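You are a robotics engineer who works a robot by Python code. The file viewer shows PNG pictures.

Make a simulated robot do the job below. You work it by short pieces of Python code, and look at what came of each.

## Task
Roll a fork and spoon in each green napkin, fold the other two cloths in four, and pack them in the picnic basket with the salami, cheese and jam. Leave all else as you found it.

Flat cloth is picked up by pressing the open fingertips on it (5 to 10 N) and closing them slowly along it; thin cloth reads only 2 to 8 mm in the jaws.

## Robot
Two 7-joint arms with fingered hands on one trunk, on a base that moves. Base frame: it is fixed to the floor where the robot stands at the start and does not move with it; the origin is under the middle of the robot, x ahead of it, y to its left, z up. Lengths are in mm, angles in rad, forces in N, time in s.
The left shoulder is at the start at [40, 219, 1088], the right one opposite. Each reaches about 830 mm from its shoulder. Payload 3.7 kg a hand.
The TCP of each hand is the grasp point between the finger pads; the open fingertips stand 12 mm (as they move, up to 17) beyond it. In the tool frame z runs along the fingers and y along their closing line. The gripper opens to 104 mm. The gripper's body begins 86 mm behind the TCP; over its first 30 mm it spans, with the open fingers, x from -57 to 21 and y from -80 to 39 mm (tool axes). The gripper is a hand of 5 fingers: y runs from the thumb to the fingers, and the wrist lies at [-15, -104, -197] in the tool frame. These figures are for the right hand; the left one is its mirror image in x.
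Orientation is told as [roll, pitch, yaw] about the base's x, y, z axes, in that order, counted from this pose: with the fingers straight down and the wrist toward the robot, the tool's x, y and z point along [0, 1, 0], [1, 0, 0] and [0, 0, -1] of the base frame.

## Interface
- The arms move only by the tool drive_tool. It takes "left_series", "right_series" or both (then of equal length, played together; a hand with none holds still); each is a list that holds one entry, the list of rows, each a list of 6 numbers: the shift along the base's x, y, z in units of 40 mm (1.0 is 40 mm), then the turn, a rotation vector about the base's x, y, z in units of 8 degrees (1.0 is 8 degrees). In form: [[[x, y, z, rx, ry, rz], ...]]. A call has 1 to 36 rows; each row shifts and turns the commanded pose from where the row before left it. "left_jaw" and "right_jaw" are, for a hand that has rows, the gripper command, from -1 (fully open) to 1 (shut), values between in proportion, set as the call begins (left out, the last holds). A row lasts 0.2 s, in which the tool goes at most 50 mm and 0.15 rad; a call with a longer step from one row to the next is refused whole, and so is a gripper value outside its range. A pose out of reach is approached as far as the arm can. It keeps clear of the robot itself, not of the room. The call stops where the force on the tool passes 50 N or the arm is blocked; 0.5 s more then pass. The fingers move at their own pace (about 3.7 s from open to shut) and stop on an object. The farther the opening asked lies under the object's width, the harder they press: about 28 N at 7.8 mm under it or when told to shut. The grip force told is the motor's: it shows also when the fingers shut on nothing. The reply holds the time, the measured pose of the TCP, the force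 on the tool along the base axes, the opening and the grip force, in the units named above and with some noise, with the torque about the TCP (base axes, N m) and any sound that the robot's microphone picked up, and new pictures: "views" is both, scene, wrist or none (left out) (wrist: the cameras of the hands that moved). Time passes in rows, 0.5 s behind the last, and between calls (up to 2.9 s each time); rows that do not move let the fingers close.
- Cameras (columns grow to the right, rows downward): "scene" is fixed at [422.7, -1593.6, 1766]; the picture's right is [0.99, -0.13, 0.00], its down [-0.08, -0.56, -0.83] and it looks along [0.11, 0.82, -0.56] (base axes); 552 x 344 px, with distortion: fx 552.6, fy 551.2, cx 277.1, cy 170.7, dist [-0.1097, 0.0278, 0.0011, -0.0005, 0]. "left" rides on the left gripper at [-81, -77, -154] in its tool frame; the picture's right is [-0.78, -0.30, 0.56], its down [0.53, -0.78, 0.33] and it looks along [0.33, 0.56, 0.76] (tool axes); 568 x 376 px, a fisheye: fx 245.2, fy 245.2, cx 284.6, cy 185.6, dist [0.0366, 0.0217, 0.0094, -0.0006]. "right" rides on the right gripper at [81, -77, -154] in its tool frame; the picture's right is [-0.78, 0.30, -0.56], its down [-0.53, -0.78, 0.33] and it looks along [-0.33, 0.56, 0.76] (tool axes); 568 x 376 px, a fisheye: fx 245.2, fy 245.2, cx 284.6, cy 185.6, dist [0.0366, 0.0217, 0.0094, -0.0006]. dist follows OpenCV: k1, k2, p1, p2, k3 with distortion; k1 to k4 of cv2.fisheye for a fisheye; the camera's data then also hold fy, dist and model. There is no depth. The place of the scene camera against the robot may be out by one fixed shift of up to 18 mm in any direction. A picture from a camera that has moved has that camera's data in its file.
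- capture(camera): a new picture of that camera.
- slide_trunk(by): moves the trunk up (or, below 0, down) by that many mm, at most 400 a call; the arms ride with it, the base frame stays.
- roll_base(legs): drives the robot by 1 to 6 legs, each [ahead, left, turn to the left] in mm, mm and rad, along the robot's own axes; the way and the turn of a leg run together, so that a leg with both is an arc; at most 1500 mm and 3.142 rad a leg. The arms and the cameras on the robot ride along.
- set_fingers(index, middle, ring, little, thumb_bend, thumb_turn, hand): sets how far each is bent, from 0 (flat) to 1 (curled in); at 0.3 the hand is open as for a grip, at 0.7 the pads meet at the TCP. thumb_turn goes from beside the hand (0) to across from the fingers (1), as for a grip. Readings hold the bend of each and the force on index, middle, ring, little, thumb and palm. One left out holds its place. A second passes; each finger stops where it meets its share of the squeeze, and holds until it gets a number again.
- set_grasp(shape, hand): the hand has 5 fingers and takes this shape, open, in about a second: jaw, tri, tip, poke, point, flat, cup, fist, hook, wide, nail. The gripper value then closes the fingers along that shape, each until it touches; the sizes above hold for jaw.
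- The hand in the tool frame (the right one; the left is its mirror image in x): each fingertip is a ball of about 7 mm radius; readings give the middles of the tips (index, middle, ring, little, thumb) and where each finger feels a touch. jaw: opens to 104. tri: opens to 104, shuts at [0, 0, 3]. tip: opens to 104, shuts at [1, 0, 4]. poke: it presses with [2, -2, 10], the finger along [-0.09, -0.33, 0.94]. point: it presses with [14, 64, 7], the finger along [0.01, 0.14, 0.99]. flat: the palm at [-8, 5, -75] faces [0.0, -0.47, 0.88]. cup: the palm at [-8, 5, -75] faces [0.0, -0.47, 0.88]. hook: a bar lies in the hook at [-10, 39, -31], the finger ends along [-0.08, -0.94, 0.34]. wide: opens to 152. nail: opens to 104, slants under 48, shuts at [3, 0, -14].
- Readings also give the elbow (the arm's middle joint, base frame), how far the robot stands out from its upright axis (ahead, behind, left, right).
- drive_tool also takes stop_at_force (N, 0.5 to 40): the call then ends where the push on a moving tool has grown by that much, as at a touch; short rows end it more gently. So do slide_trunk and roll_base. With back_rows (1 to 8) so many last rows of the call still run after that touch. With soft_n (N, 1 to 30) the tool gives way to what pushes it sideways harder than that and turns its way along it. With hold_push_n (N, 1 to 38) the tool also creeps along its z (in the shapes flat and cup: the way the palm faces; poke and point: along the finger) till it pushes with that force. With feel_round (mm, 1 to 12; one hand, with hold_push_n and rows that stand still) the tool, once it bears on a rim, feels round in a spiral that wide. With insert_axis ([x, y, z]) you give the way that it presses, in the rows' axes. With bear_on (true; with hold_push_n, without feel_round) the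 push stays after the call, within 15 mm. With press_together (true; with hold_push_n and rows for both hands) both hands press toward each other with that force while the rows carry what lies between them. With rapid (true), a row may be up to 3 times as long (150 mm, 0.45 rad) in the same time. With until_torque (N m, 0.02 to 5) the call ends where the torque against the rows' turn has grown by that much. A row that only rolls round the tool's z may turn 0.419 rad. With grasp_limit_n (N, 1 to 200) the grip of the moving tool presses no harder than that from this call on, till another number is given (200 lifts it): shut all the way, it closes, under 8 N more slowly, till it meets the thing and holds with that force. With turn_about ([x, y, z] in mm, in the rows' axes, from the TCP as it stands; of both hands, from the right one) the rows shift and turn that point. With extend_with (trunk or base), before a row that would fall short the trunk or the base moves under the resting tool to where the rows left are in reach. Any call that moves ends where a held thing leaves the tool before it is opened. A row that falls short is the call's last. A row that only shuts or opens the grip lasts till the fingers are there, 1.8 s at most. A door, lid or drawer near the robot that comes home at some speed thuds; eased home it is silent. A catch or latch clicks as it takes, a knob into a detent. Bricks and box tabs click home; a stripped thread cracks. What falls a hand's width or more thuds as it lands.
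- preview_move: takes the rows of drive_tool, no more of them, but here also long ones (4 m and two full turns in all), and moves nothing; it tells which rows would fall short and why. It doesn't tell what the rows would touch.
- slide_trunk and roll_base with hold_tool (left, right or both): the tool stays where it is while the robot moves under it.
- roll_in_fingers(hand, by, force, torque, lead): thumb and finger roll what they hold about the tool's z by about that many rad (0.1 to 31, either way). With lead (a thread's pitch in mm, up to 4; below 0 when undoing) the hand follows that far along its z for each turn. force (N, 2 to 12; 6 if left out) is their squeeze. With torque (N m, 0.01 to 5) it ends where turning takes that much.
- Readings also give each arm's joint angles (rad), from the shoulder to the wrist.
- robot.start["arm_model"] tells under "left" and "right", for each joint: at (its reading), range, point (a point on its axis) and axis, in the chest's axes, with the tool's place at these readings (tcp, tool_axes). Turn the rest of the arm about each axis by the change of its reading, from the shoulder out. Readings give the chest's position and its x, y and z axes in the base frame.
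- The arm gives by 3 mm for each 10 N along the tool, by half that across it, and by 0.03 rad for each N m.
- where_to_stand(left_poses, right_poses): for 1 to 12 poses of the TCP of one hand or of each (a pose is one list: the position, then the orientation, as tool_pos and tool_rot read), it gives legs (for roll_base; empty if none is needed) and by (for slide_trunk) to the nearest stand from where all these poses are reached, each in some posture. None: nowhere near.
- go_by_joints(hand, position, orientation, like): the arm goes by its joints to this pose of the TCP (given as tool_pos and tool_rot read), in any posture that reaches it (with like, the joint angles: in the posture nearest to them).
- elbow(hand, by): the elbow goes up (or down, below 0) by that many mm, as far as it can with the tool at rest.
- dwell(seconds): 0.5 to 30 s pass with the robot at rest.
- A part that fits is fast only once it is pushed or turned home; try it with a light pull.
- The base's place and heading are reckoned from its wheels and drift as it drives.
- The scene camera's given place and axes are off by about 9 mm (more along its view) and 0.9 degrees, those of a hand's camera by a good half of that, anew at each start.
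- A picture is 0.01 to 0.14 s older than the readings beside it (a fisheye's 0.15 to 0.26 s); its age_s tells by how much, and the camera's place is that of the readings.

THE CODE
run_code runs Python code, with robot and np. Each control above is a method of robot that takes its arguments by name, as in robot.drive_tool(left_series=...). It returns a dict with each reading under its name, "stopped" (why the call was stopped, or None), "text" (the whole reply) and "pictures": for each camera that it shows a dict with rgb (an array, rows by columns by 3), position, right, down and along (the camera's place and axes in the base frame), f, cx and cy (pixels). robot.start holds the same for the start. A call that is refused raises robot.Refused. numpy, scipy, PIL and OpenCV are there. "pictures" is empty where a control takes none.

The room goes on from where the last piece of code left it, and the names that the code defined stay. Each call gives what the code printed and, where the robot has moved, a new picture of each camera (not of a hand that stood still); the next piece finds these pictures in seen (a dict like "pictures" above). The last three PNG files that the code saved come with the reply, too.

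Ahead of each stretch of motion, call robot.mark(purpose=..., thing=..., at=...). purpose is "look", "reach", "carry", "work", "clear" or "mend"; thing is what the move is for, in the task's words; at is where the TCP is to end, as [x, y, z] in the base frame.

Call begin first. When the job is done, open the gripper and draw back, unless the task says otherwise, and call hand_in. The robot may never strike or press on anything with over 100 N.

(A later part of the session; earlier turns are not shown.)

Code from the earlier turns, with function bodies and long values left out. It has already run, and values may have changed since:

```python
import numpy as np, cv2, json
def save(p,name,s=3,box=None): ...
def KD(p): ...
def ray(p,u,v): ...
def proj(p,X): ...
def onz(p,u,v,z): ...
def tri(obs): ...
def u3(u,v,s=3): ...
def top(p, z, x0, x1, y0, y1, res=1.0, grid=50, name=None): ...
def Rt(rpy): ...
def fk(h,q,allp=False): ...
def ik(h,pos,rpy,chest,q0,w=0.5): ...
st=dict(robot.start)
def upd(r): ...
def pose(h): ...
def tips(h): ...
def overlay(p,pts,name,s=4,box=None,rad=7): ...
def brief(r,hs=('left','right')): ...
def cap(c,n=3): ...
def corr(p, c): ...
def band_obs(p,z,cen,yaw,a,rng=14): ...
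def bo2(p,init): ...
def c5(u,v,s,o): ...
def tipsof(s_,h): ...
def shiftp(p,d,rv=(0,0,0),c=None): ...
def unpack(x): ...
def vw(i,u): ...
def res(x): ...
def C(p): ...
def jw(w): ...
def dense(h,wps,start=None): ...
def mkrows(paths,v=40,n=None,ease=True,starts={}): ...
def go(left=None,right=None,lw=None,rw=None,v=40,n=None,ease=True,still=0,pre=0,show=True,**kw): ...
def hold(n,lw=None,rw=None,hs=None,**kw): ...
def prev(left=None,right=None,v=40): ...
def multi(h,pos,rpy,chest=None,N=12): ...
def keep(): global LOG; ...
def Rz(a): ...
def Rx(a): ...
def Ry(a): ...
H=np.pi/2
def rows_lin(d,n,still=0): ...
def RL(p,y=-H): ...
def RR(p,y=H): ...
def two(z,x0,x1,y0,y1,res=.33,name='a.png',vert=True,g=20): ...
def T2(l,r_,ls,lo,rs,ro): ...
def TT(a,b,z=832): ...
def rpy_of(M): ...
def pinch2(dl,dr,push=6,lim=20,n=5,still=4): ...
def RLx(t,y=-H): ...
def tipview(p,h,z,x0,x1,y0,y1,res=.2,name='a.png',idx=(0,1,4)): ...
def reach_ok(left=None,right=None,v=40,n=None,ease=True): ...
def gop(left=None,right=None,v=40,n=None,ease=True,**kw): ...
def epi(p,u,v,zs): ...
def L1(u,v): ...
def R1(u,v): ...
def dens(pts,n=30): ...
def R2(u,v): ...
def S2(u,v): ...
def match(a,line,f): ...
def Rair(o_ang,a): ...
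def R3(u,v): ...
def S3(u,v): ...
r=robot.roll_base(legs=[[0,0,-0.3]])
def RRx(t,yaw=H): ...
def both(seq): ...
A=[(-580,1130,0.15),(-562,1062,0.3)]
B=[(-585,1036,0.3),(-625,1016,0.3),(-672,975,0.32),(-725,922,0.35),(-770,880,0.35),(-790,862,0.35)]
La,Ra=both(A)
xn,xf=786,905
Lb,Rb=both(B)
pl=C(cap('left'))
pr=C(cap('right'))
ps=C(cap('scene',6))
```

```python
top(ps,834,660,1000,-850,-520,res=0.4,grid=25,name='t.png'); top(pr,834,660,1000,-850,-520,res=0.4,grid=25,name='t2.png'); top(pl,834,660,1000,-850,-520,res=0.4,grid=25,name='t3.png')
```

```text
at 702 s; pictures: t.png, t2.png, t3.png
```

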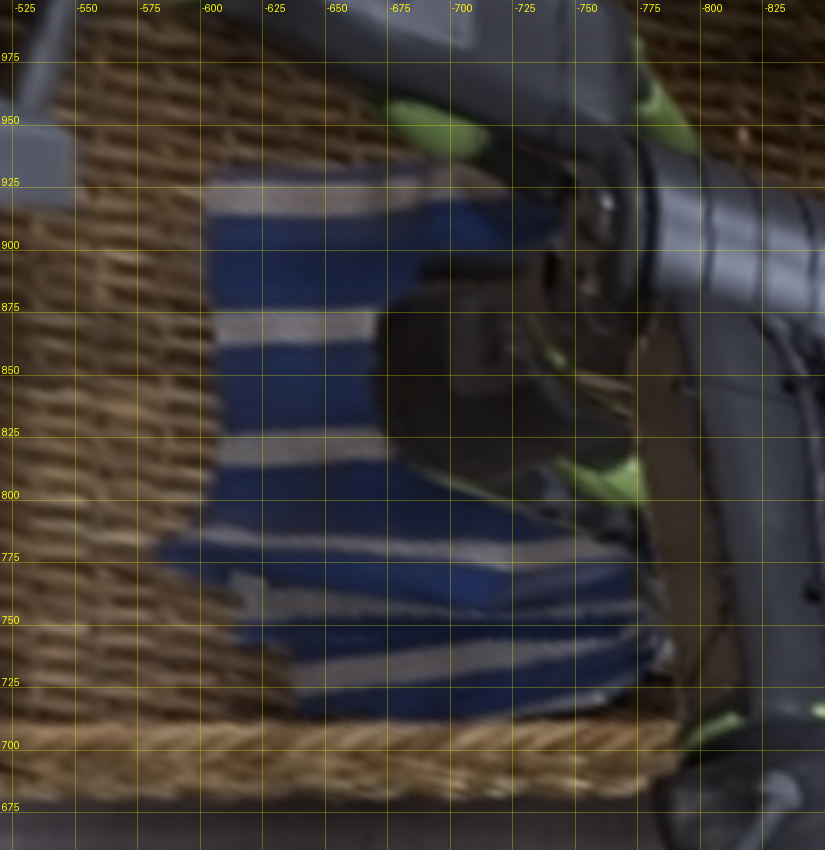

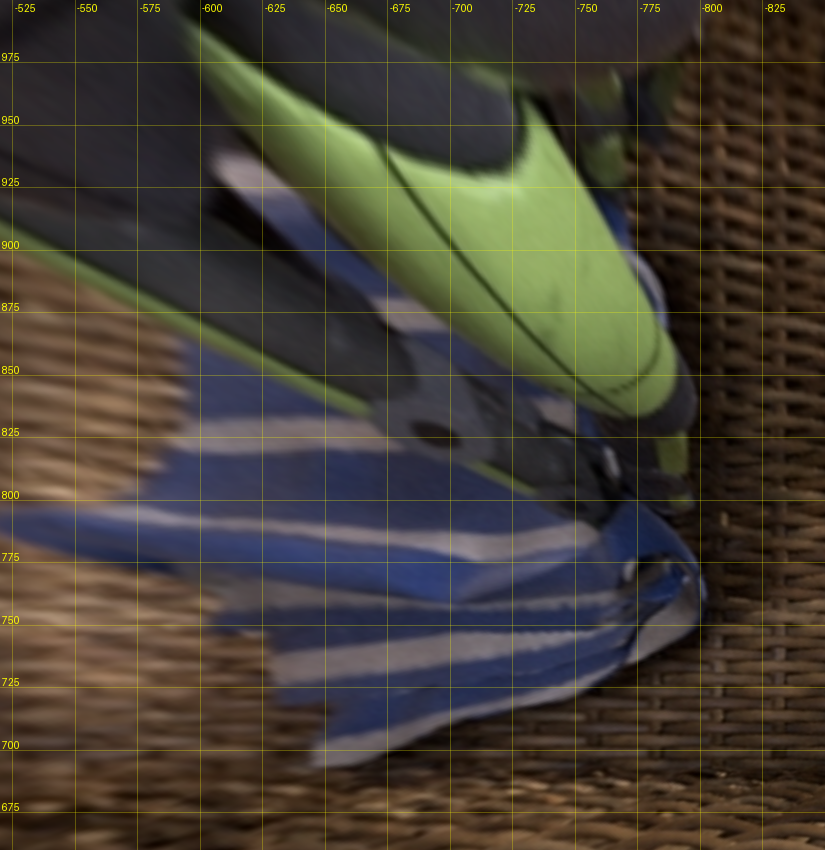

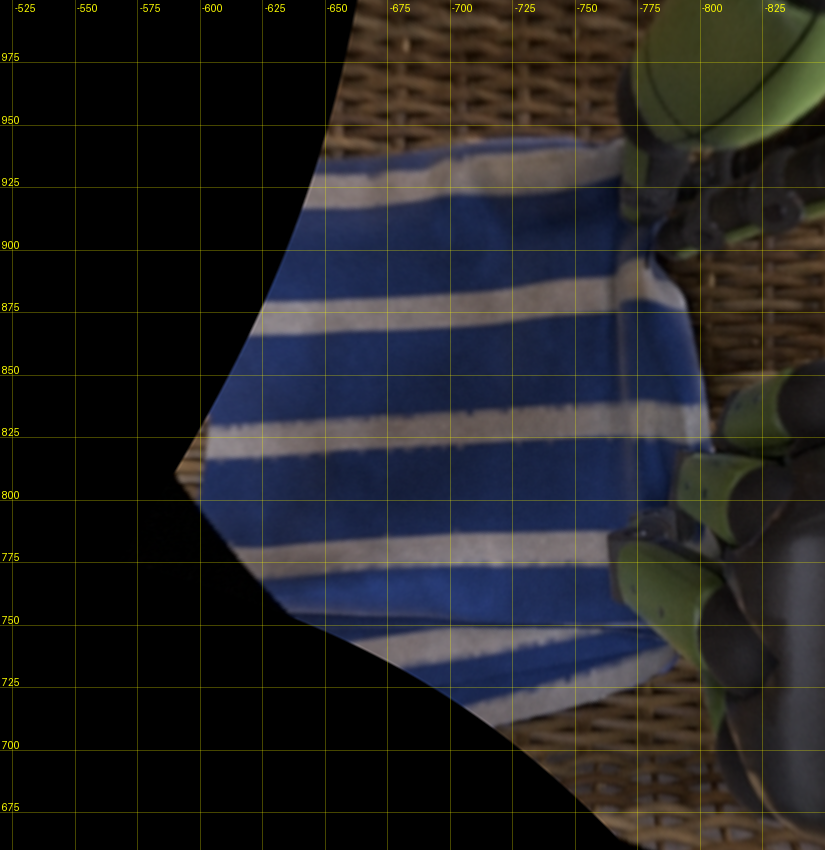

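```python
robot.mark(purpose="clear",thing="blue striped cloth",at=[905,-700,1000])
hold(4,lw=26,rw=26)
gop(left=[((905,-800,895),RLx(0.3)),((903,-775,950),RLx(0.15)),((900,-640,1005),RL(0,-1.3))],right=[((786,-802,895),RRx(0.3)),((783,-810,950),RRx(0.15)),((775,-800,1000),RR(0,1.3))],v=22)
pl=C(cap('left')); pr=C(cap('right')); ps=C(cap('scene',6))
top(pl,834,660,1040,-880,-520,res=0.45,grid=25,name='t.png'); top(pr,834,660,1040,-880,-520,res=0.45,grid=25,name='t2.png'); save(pr,'r.png',2)
```

```text
t 704.0 stopped None
  left [905.2, -788.5, 862.4] [0.009, 0.349, -1.573] F [0.1, 0.2, 0.0] w 26.0 gf 0.1 ff [0.1, 0.1, 0.1, 0.1, 0.1, 0.1] q [1.4, -0.03, -1.82, 0.68, 1.82, -1.03, -0.62] el [753.1, -525.0, 1167.0]
  right [785.0, -790.5, 862.5] [0.0, -0.351, 1.572] F [-0.1, 0.2, -0.1] w 24.6 gf 0.0 ff [0.1, 0.0, 0.0, 0.0, 0.0, 0.1] q [1.02, 0.54, -1.32, 1.2, 2.18, -1.17, -1.57] el [523.0, -1033.9, 1083.0]
t 707.8 stopped None
  left [900.4, -639.4, 1005.5] [-0.004, -0.002, -1.304] F [0.3, -0.3, -0.2] w 25.8 gf 0.2 ff [0.0, 0.0, 0.0, 0.0, 0.1, 0.0] q [1.59, 0.8, -1.66, 1.67, 1.68, -0.85, -0.17] el [753.9, -270.9, 1228.0]
  right [775.1, -799.8, 1000.1] [0.005, -0.003, 1.303] F [-0.1, 0.5, 0.1] w 24.6 gf 0.1 ff [0.1, 0.1, 0.0, 0.0, 0.1, 0.0] q [1.44, 0.69, -1.48, 1.7, 1.88, -1.08, -0.71] el [522.1, -1076.9, 1193.9]
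at 708 s; pictures: scene, right, left, t.png, t2.png, r.png
```

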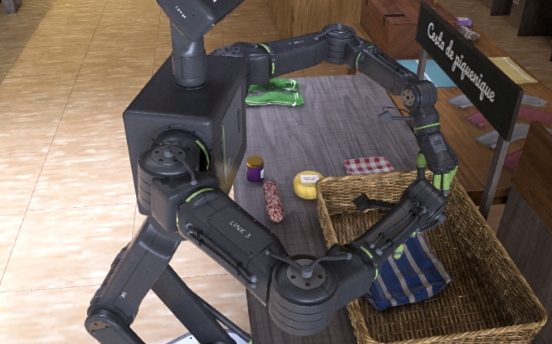

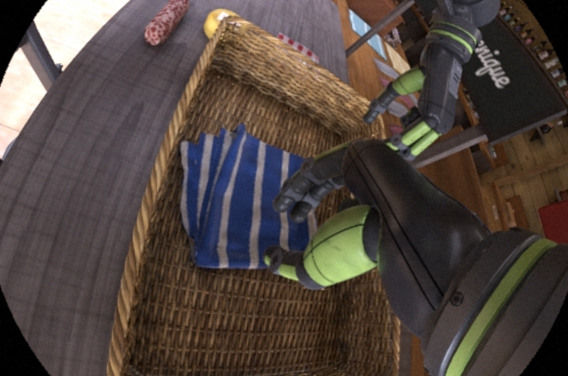

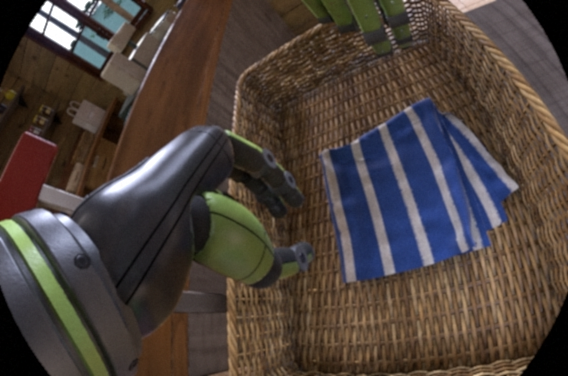

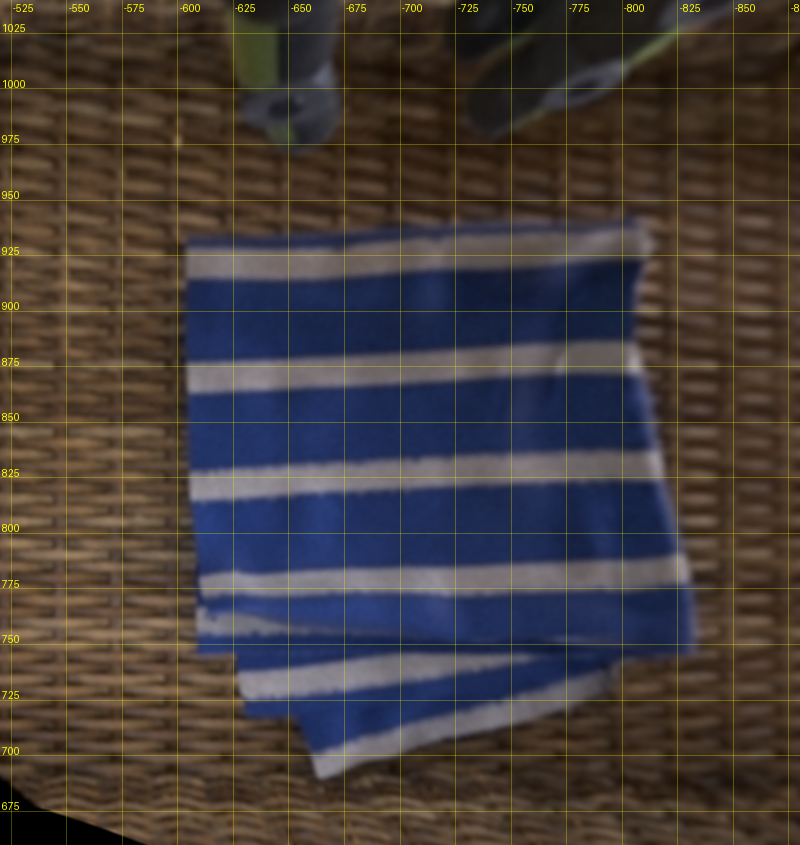

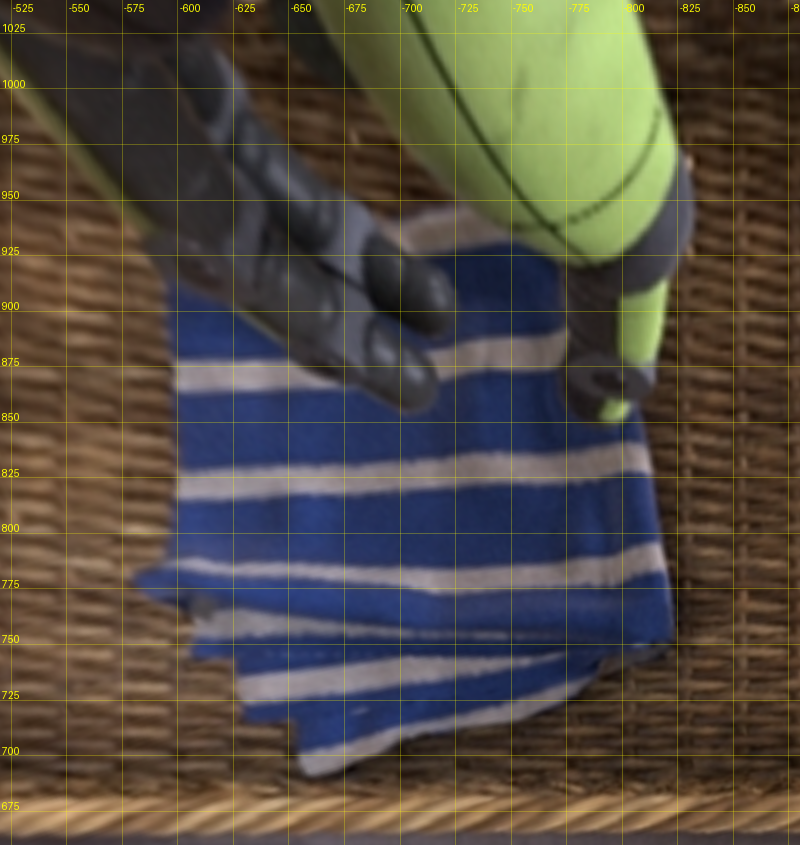

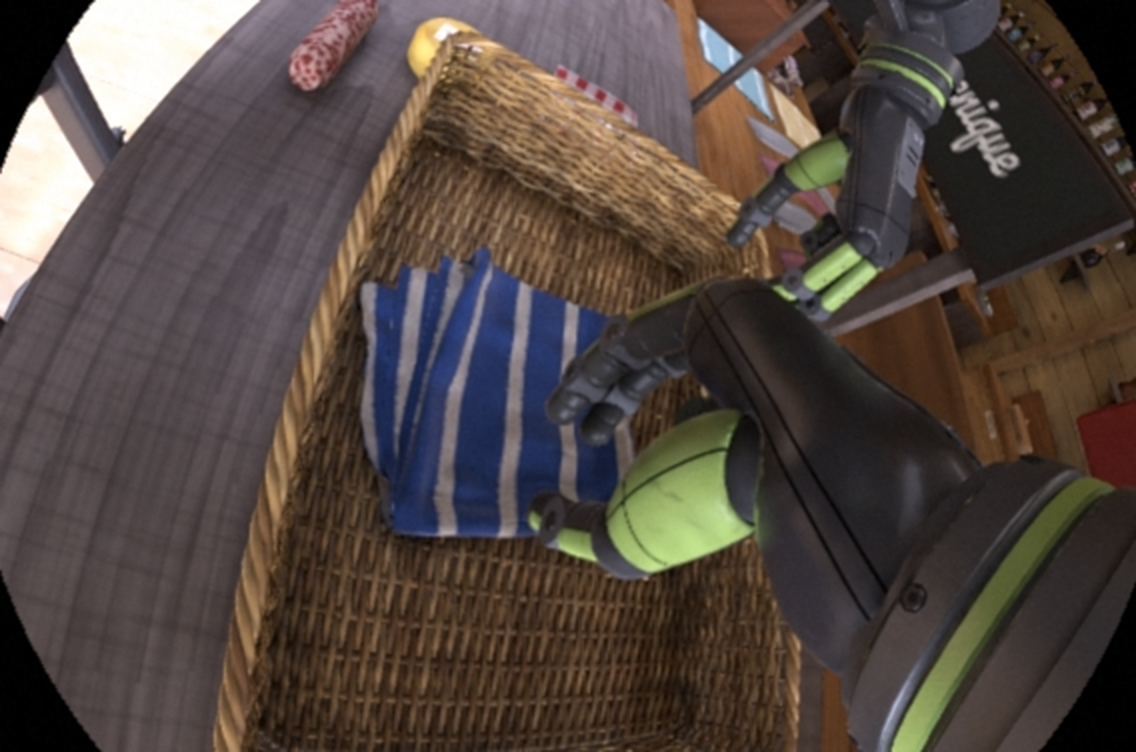

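```python
top(pr,830,640,1060,-1020,-760,res=0.5,grid=25,name='t.png'); top(pr,935,640,1060,-1020,-760,res=0.5,grid=25,name='t2.png'); top(pl,830,640,1060,-1020,-440,res=0.7,grid=25,name='t3.png')
```

```text
at 708 s; pictures: t.png, t2.png, t3.png
```

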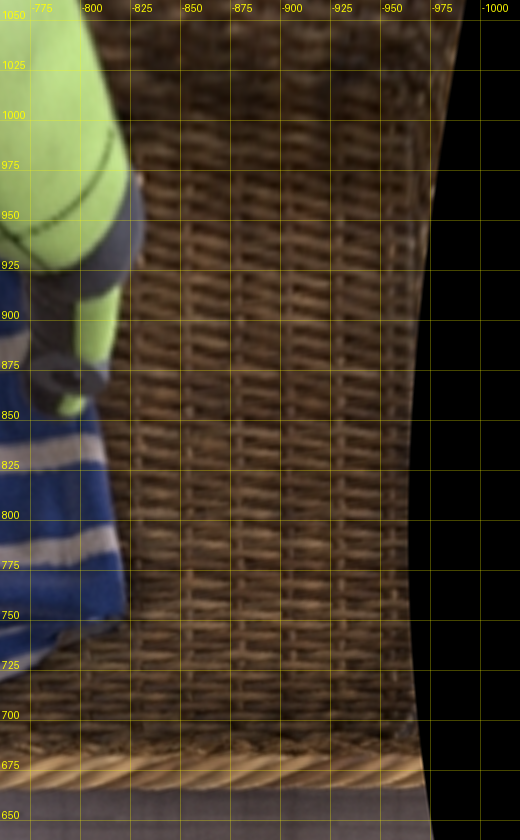

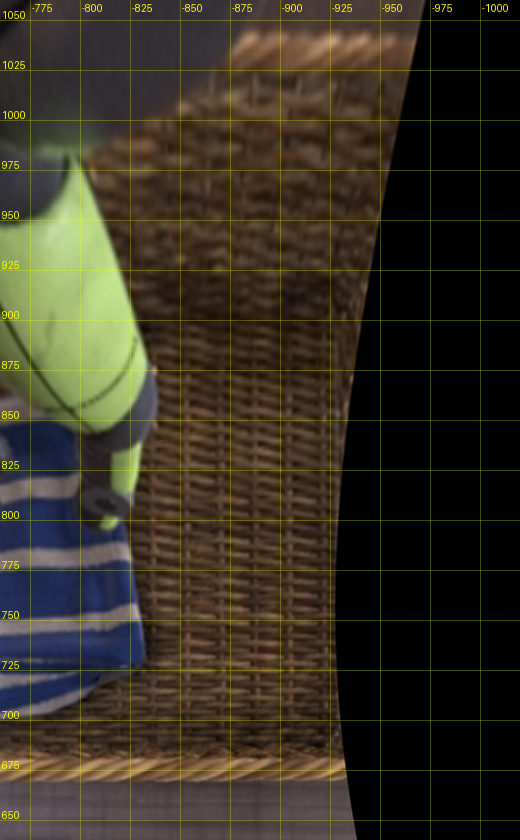

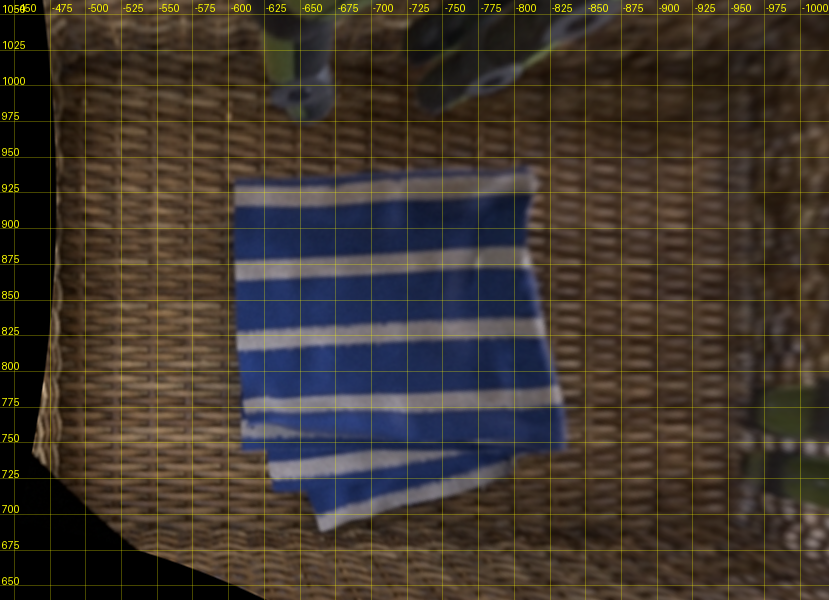

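```python
print([jw(x) for x in (0,52,104)])
robot.mark(purpose="reach",thing="cheese",at=[680,-358,848])
r=robot.set_grasp(shape='wide',hand='right'); upd(r)
Lp=[((915,-400,1020),RL(0,-0.8)),((925,-170,975),RL(0,-0.3))]
Rp=[((760,-640,1010),RR(0,0.95)),((700,-430,1000),RR(0,0.6)),((680,-362,950),RR(0,0.5))]
print(reach_ok(Lp,Rp,35))
gop(left=Lp,right=Rp,v=32,lw=38,rw=130*104/152)
pl=C(cap('left')); pr=C(cap('right')); ps=C(cap('scene',6))
save(pr,'r.png',2); top(pr,868,590,780,-460,-260,res=0.25,grid=10,name='t.png')
print(np.round((np.array(tips('right'))-pose('right')[0])@pose('right')[1],0))
```

```text
[1.0, 0.0, -1.0]
right hand would fall short: row 14, 15, 16 (row 14: joint 2 at its end (1 is at the shoulder); short by 22.0 mm and 0.017 rad; no clear posture reaches the last pose from here; it does with the base 0.0 mm ahead and 100.0 to the left; it does with the tool turned by [0.454, 0.244, 0.0] rad about the base axes; with extend_with the robot looks for a place from which the rows are in reach)
left fingertips at the last pose, as now bent (base frame): [[942.0, -183.0, 971.0], [947.0, -167.0, 971.0], [926.0, -144.0, 1030.0], [928.0, -133.0, 1037.0], [905.0, -164.0, 972.0]]
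right fingertips at the last pose, as now bent (base frame): [[749.0, -318.0, 964.0], [757.0, -333.0, 962.0], [758.0, -351.0, 962.0], [762.0, -370.0, 978.0], [610.0, -402.0, 963.0]]
False
right hand would fall short: row 15, 16, 17 (row 15: joint 2 at its end (1 is at the shoulder); short by 26.0 mm and 0.035 rad; no clear posture reaches the last pose from here; it does with the base 0.0 mm ahead and 100.0 to the left; it does with the tool turned by [0.454, 0.244, 0.0] rad about the base axes; with extend_with the robot looks for a place from which the rows are in reach)
left fingertips at the last pose, as now bent (base frame): [[942.0, -183.0, 971.0], [947.0, -167.0, 971.0], [926.0, -144.0, 1030.0], [928.0, -133.0, 1037.0], [905.0, -164.0, 972.0]]
right fingertips at the last pose, as now bent (base frame): [[749.0, -317.0, 963.0], [757.0, -332.0, 962.0], [758.0, -351.0, 962.0], [762.0, -370.0, 978.0], [610.0, -402.0, 963.0]]
Traceback (most recent call last):
  File "code220", line 7, in <module>
    gop(left=Lp,right=Rp,v=32,lw=38,rw=130*104/152)
    ~~~^^^^^^^^^^^^^^^^^^^^^^^^^^^^^^^^^^^^^^^^^^^^
  File "code108", line 9, in gop
    if not reach_ok(left,right,v,n,ease): raise RuntimeError('not in reach')
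                                          ^^^^^^^^^^^^^^^^^^^^^^^^^^^^^^^^^^
RuntimeError: not in reach
at 709 s; pictures: scene, right
```

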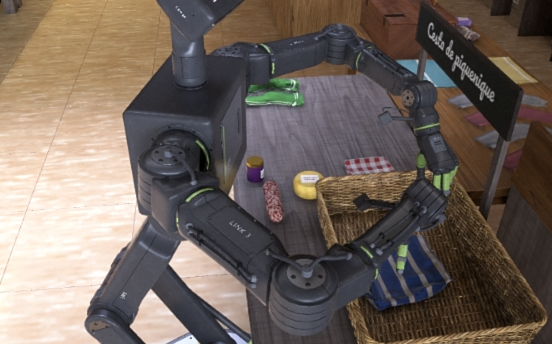

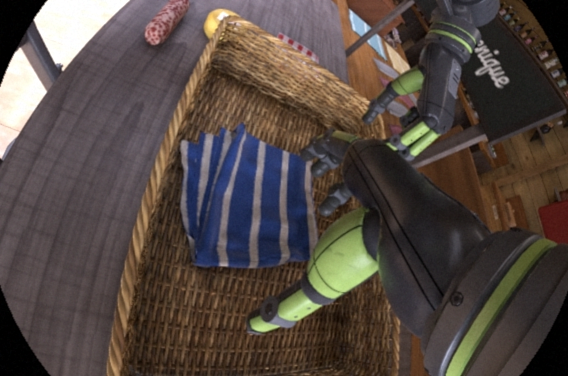

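```python
Lp=[((915,-480,1010),RL(0,-0.75)),((916,-330,950),RL(0,-0.15)),((916,-303,890),RL(0,0))]
Rp=[((700,-930,1040),RR(0,0.9)),((600,-1090,1070),RR(0,0.4))]
print(reach_ok(Lp,Rp,35))
robot.mark(purpose="reach",thing="checked cloth (folded)",at=[916,-303,840])
gop(left=Lp,right=Rp,v=28,lw=38,rw=130*104/152)
pl=C(cap('left')); pr=C(cap('right')); ps=C(cap('scene',6))
save(pl,'l.png',2); top(pl,826,780,1000,-410,-200,res=0.25,grid=10,name='t.png')
```

```text
True
t 713.4 stopped None
  left [915.6, -302.9, 889.9] [-0.002, 0.003, 0.007] F [0.0, -0.3, -0.2] w 37.2 gf 0.0 ff [0.1, 0.0, 0.0, 0.1, 0.1, 0.0] q [1.37, 1.47, -1.82, 1.89, 0.76, -0.77, 1.15] el [604.9, -119.0, 1210.2]
  right [600.1, -1090.3, 1070.1] [-0.003, 0.0, 0.398] F [-0.1, 0.5, 0.0] w 130.0 gf 0.0 ff [0.1, 0.1, 0.1, 0.0, 0.1, 0.1] q [1.52, 1.7, -1.38, 1.98, 1.91, -1.11, -0.46] el [218.0, -1117.9, 1230.1]
at 713 s; pictures: scene, right, left, l.png, t.png
```

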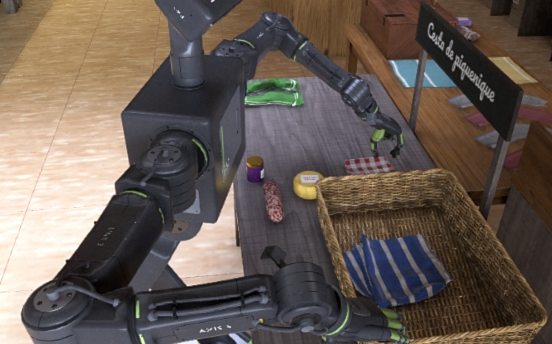

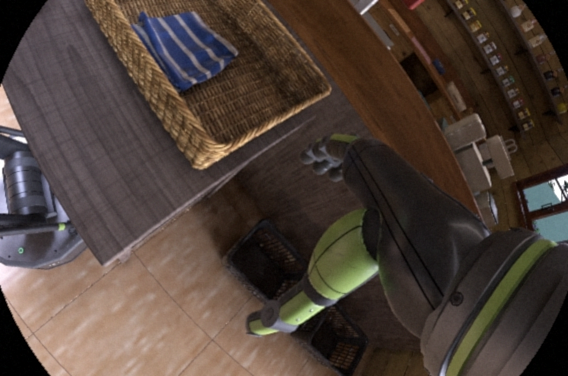

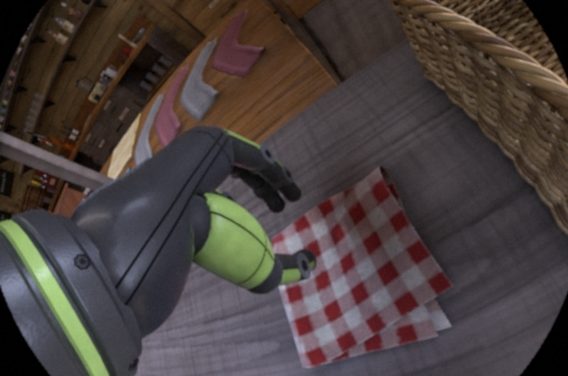

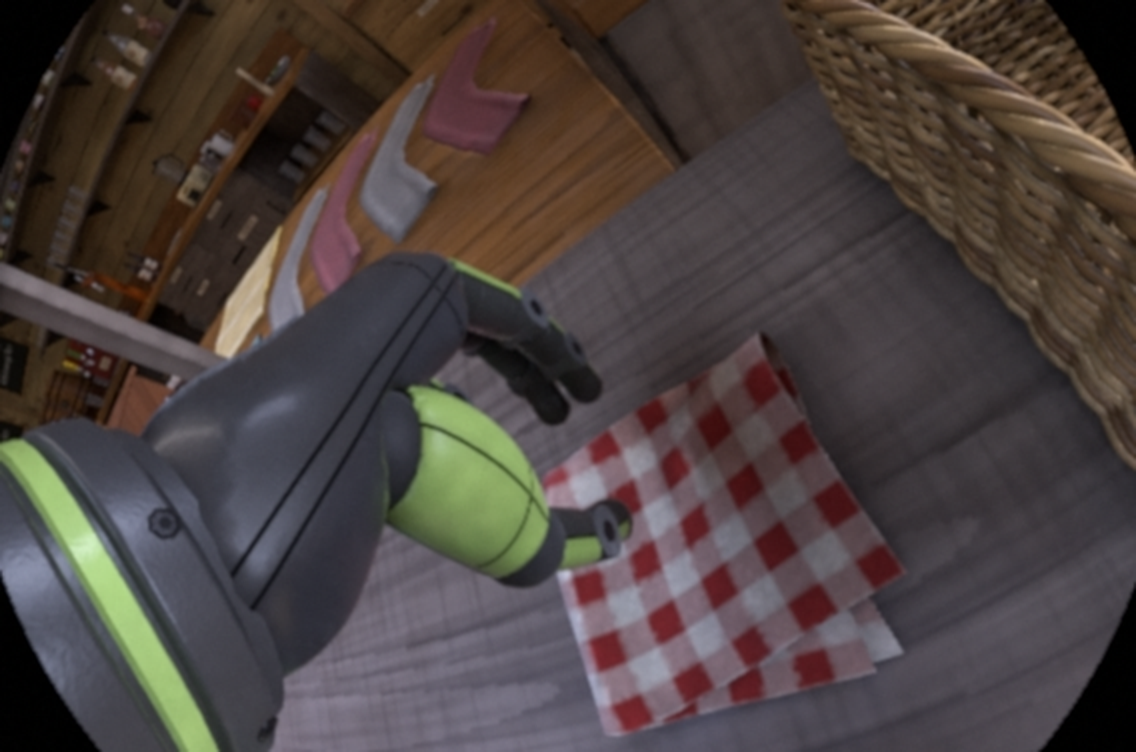

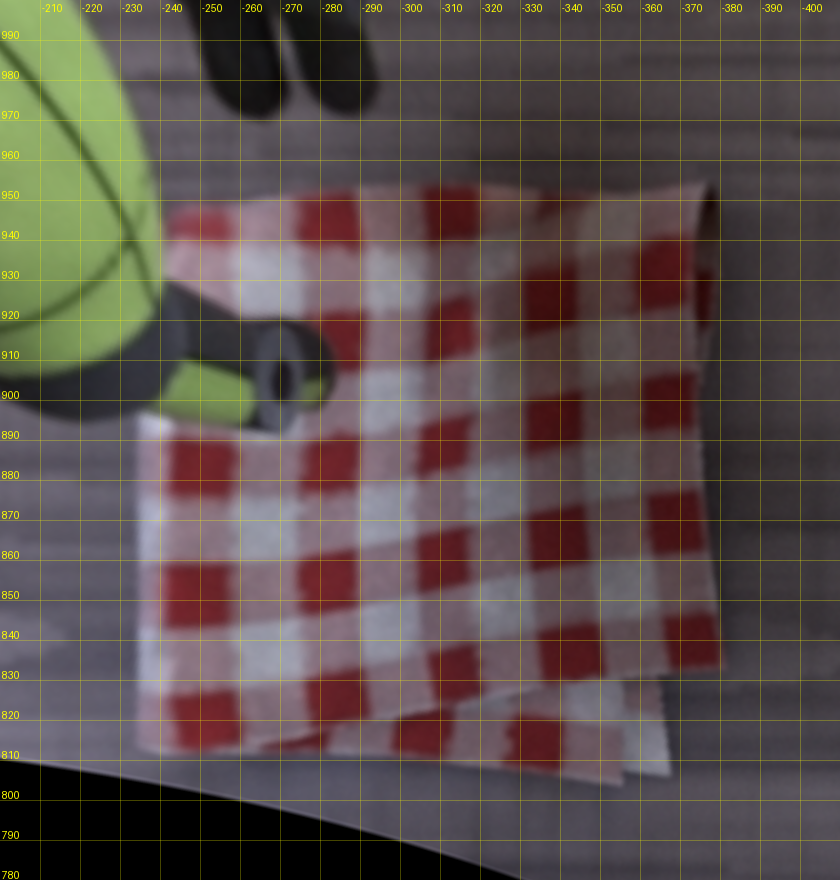

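```python
gop(left=[((913,-306,860),RL(0,0)),((913,-306,840),RL(0,0))],v=14)
robot.mark(purpose="carry",thing="checked cloth (folded) to the basket",at=[812,-893,845])
pinch2((0,0,0),None,push=7,n=5)
gop(left=[((910,-306,858),RL(0,0)),((896,-306,895),RL(0.1,0))],v=10)
pl=C(cap('left')); ps=C(cap('scene',6))
save(pl,'l.png',3,(220,130,520,376)); save(ps,'s.png',10,(330,115,420,185))
```

```text
t 715.0 stopped None
  left [912.9, -306.5, 840.0] [0.004, -0.006, 0.0] F [-0.1, -0.4, -0.1] w 37.2 gf 0.1 ff [0.0, 0.0, 0.0, 0.1, 0.0, 0.0] q [1.33, 1.39, -1.94, 1.82, 0.56, -0.67, 1.36] el [624.0, -130.1, 1200.8]
t 716.2 stopped None
  left [913.8, -306.1, 834.1] [0.005, -0.007, -0.002] F [-0.5, 0.1, 7.3] w 38.0 gf 0.1 ff [0.1, 0.1, 0.0, 0.0, 0.0, 0.0] q [1.31, 1.38, -1.94, 1.8, 0.54, -0.65, 1.38] el [628.1, -132.1, 1199.0]
t 719.9 stopped None
  left [914.2, -307.5, 834.9] [0.003, -0.009, -0.002] F [-0.5, -1.6, 6.9] w 0.0 gf 19.1 ff [0.0, 0.0, 0.0, 0.0, 0.0, 0.0] q [1.31, 1.38, -1.94, 1.8, 0.54, -0.65, 1.38] el [628.1, -132.1, 1199.0]
t 722.8 stopped None
  left [895.8, -303.9, 890.5] [0.004, 0.107, 0.002] F [0.0, -0.2, -0.3] w 0.0 gf 20.2 ff [0.0, 0.1, 0.0, 0.0, 0.0, 0.1] q [1.44, 1.48, -1.86, 1.9, 0.91, -0.83, 1.04] el [603.0, -118.0, 1214.1]
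at 723 s; pictures: scene, left, l.png, s.png
```

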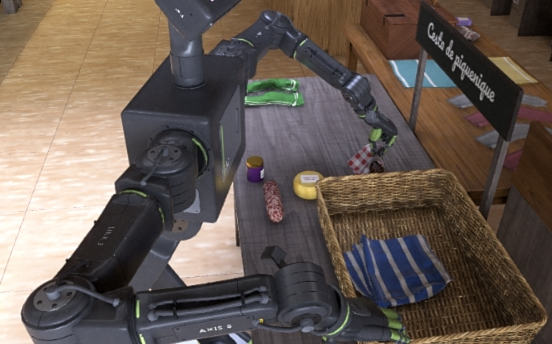

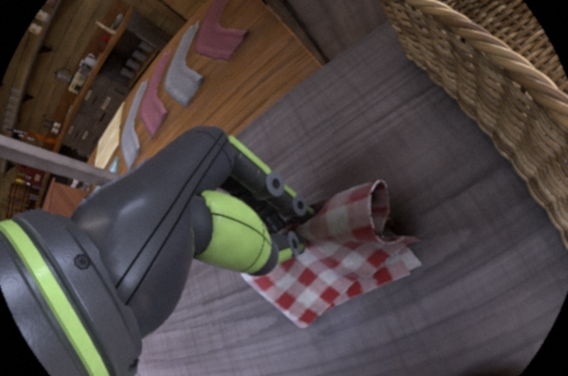

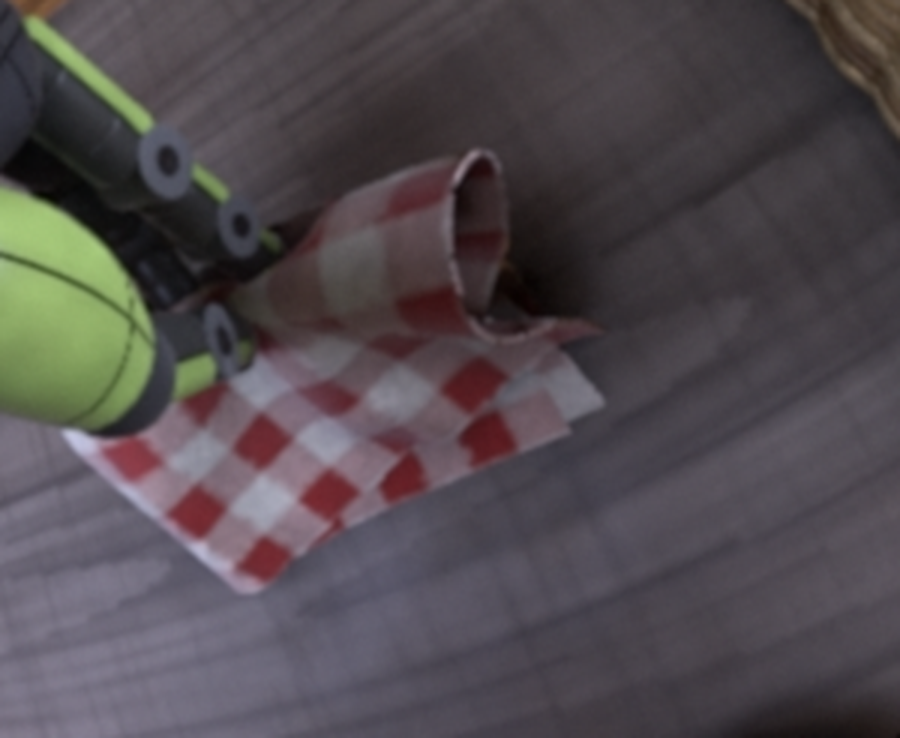

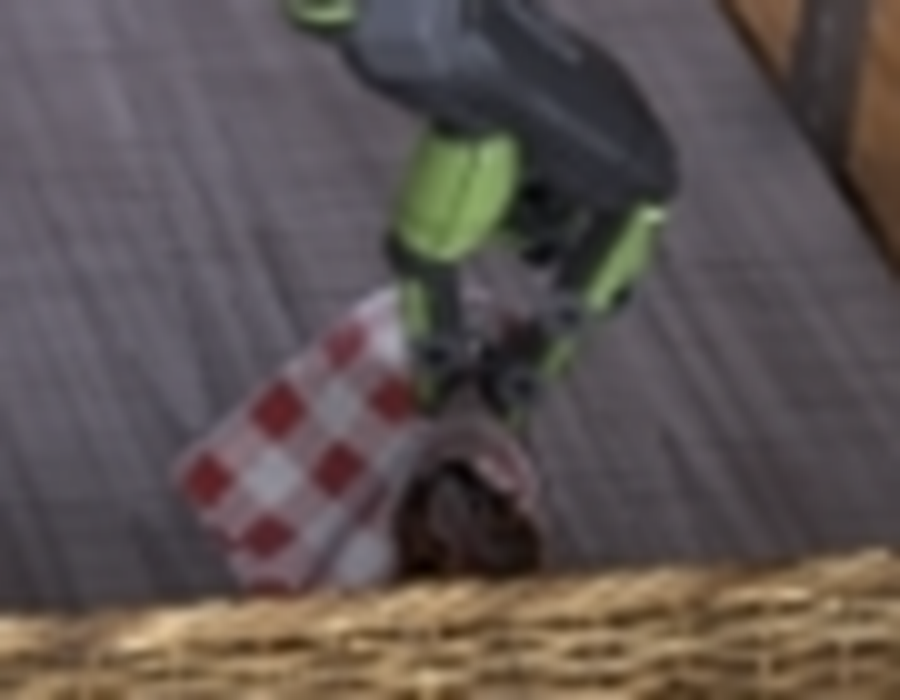

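```python
gop(left=[((885,-306,930),RL(0.2,0)),((875,-310,975),RL(0.25,0))],v=10,still=2)
pl=C(cap('left')); ps=C(cap('scene',6))
save(pl,'l.png',4,(220,130,480,376)); save(ps,'s.png',10,(330,100,420,185))
```

```text
t 725.5 stopped None
  left [874.4, -310.4, 974.6] [-0.002, 0.246, -0.005] F [0.3, -0.1, -0.1] w 0.0 gf 19.8 ff [0.0, 0.0, 0.0, 0.0, 0.0, 0.0] q [1.58, 1.52, -1.69, 1.96, 1.24, -1.18, 0.81] el [592.0, -113.2, 1224.2]
at 726 s; pictures: scene, left, l.png, s.png
```

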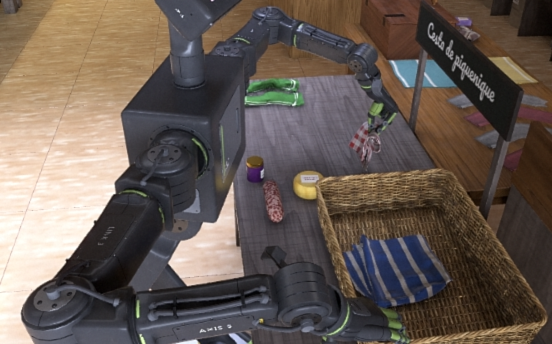

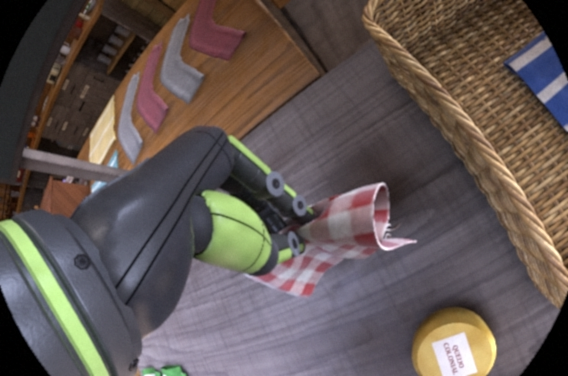

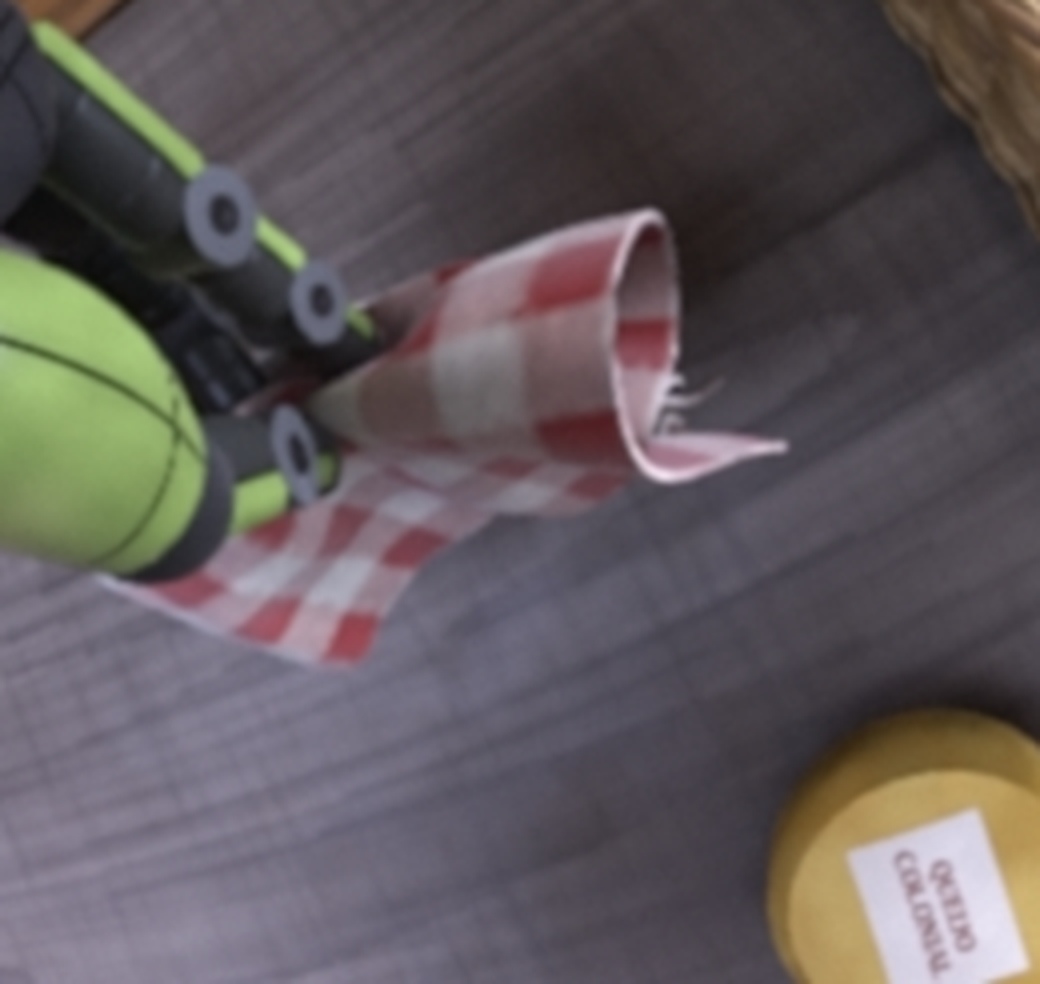

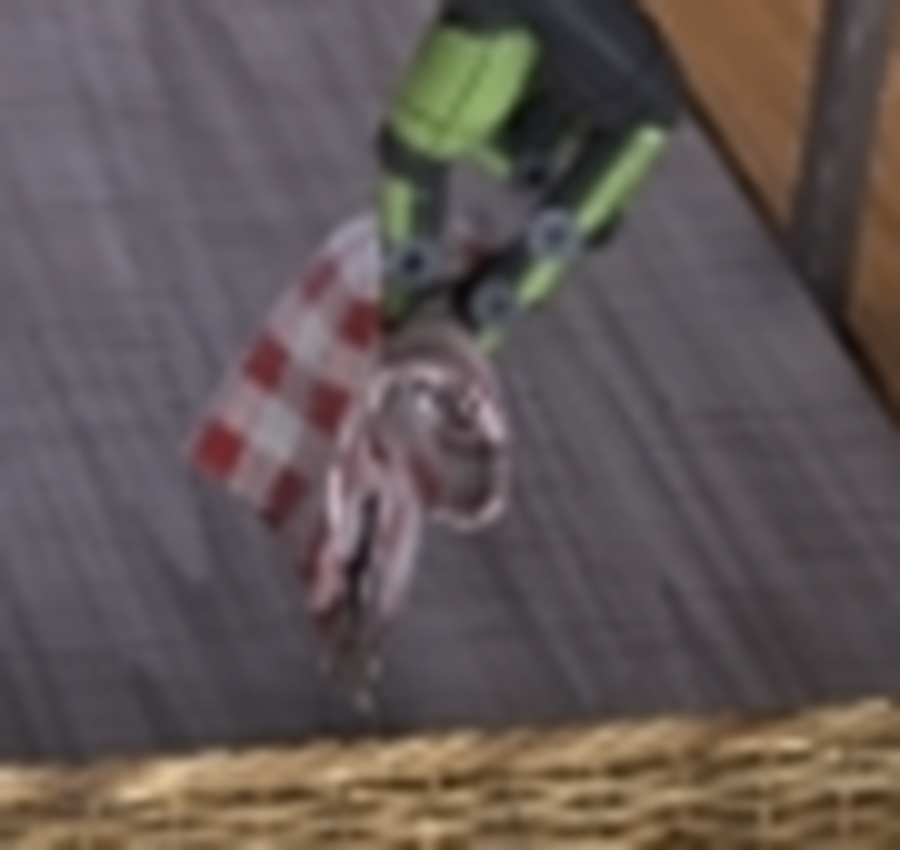

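```python
y=-889
A=[((865,-345,1060),RL(0.25,0)),((835,-480,1100),RL(0.25,0)),((770,-780,1075),RL(0.25,0)),((742,y+8,1010),RL(0.25,0)),((738,y,968),RL(0.25,0))]
B=[((747,y,945),RL(0.28,0)),((772,y,915),RL(0.3,0)),((797,y,885),RL(0.28,0)),((813,y,860),RL(0.15,0)),((815,y,850),RL(0.0,0))]
print(reach_ok(A+B,None,45))
gop(left=A,v=30,still=3)
pl=C(cap('left')); ps=C(cap('scene',6))
save(pl,'l.png',2)
```

```text
True
t 732.5 stopped None
  left [738.2, -888.6, 968.8] [-0.005, 0.253, 0.003] F [0.1, -0.2, -0.1] w 0.0 gf 20.1 ff [0.0, 0.0, 0.0, 0.0, 0.0, 0.1] q [1.51, -0.22, -1.64, 1.26, 1.15, -1.58, 1.81] el [729.0, -579.0, 1208.9]
at 733 s; pictures: scene, left, l.png
```

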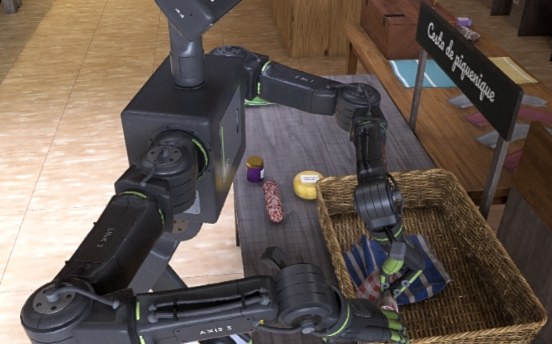

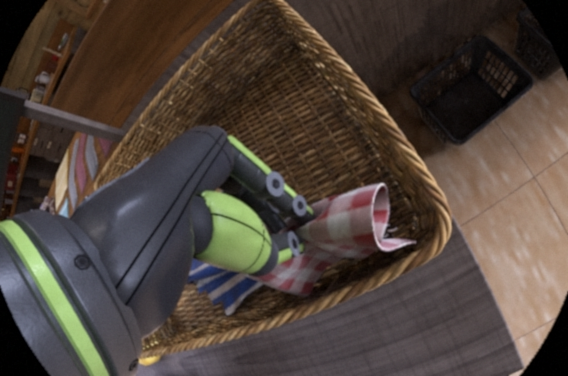

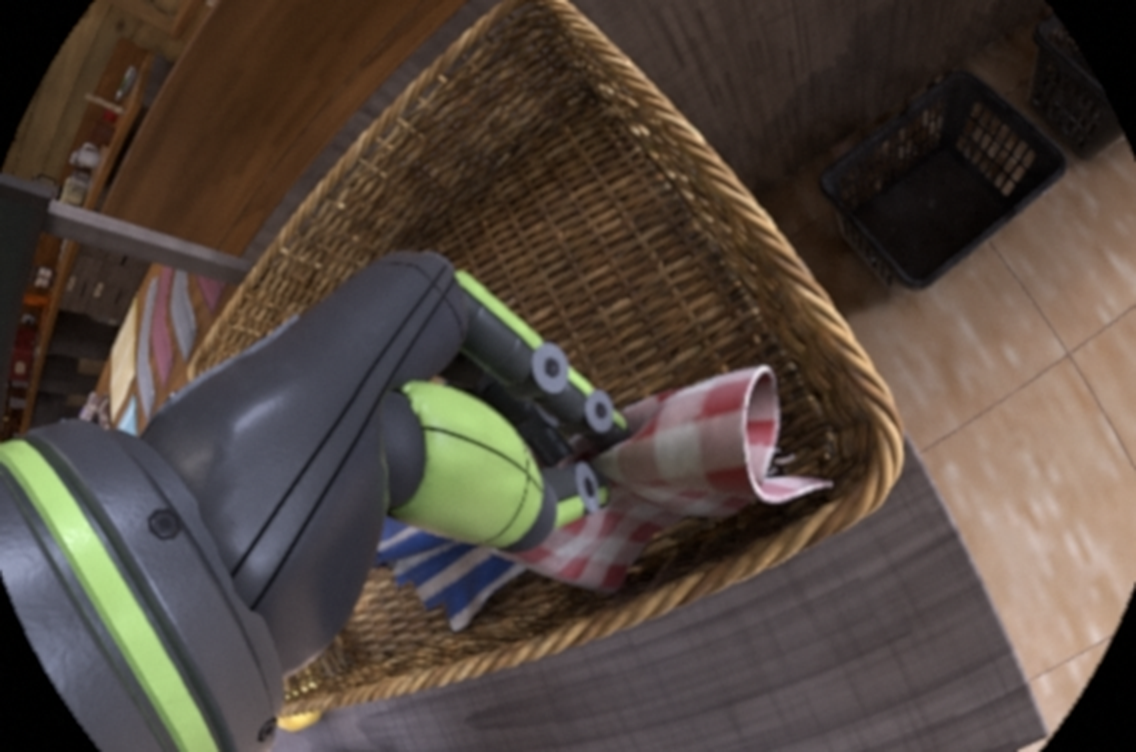

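```python
y=-885
B=[((749,-887,945),RL(0.28,0)),((776,y,917),RL(0.3,0)),((802,y,887),RL(0.28,0)),((818,y,863),RL(0.18,0)),((821,y,852),RL(0.05,0))]
gop(left=B,v=11)
pl=C(cap('left')); ps=C(cap('scene',6))
save(pl,'l.png',2); top(pl,834,660,920,-1000,-780,res=0.3,grid=10,name='t.png')
```

```text
t 736.9 stopped None
  left [821.2, -885.7, 851.7] [0.005, 0.051, -0.002] F [0.2, -0.7, 1.6] w 0.0 gf 20.3 ff [0.1, 0.0, 0.0, 0.0, 0.1, 0.1] q [1.19, -0.25, -1.63, 0.96, 0.64, -1.42, 1.66] el [703.1, -581.2, 1113.8]
at 737 s; pictures: scene, left, l.png, t.png
```

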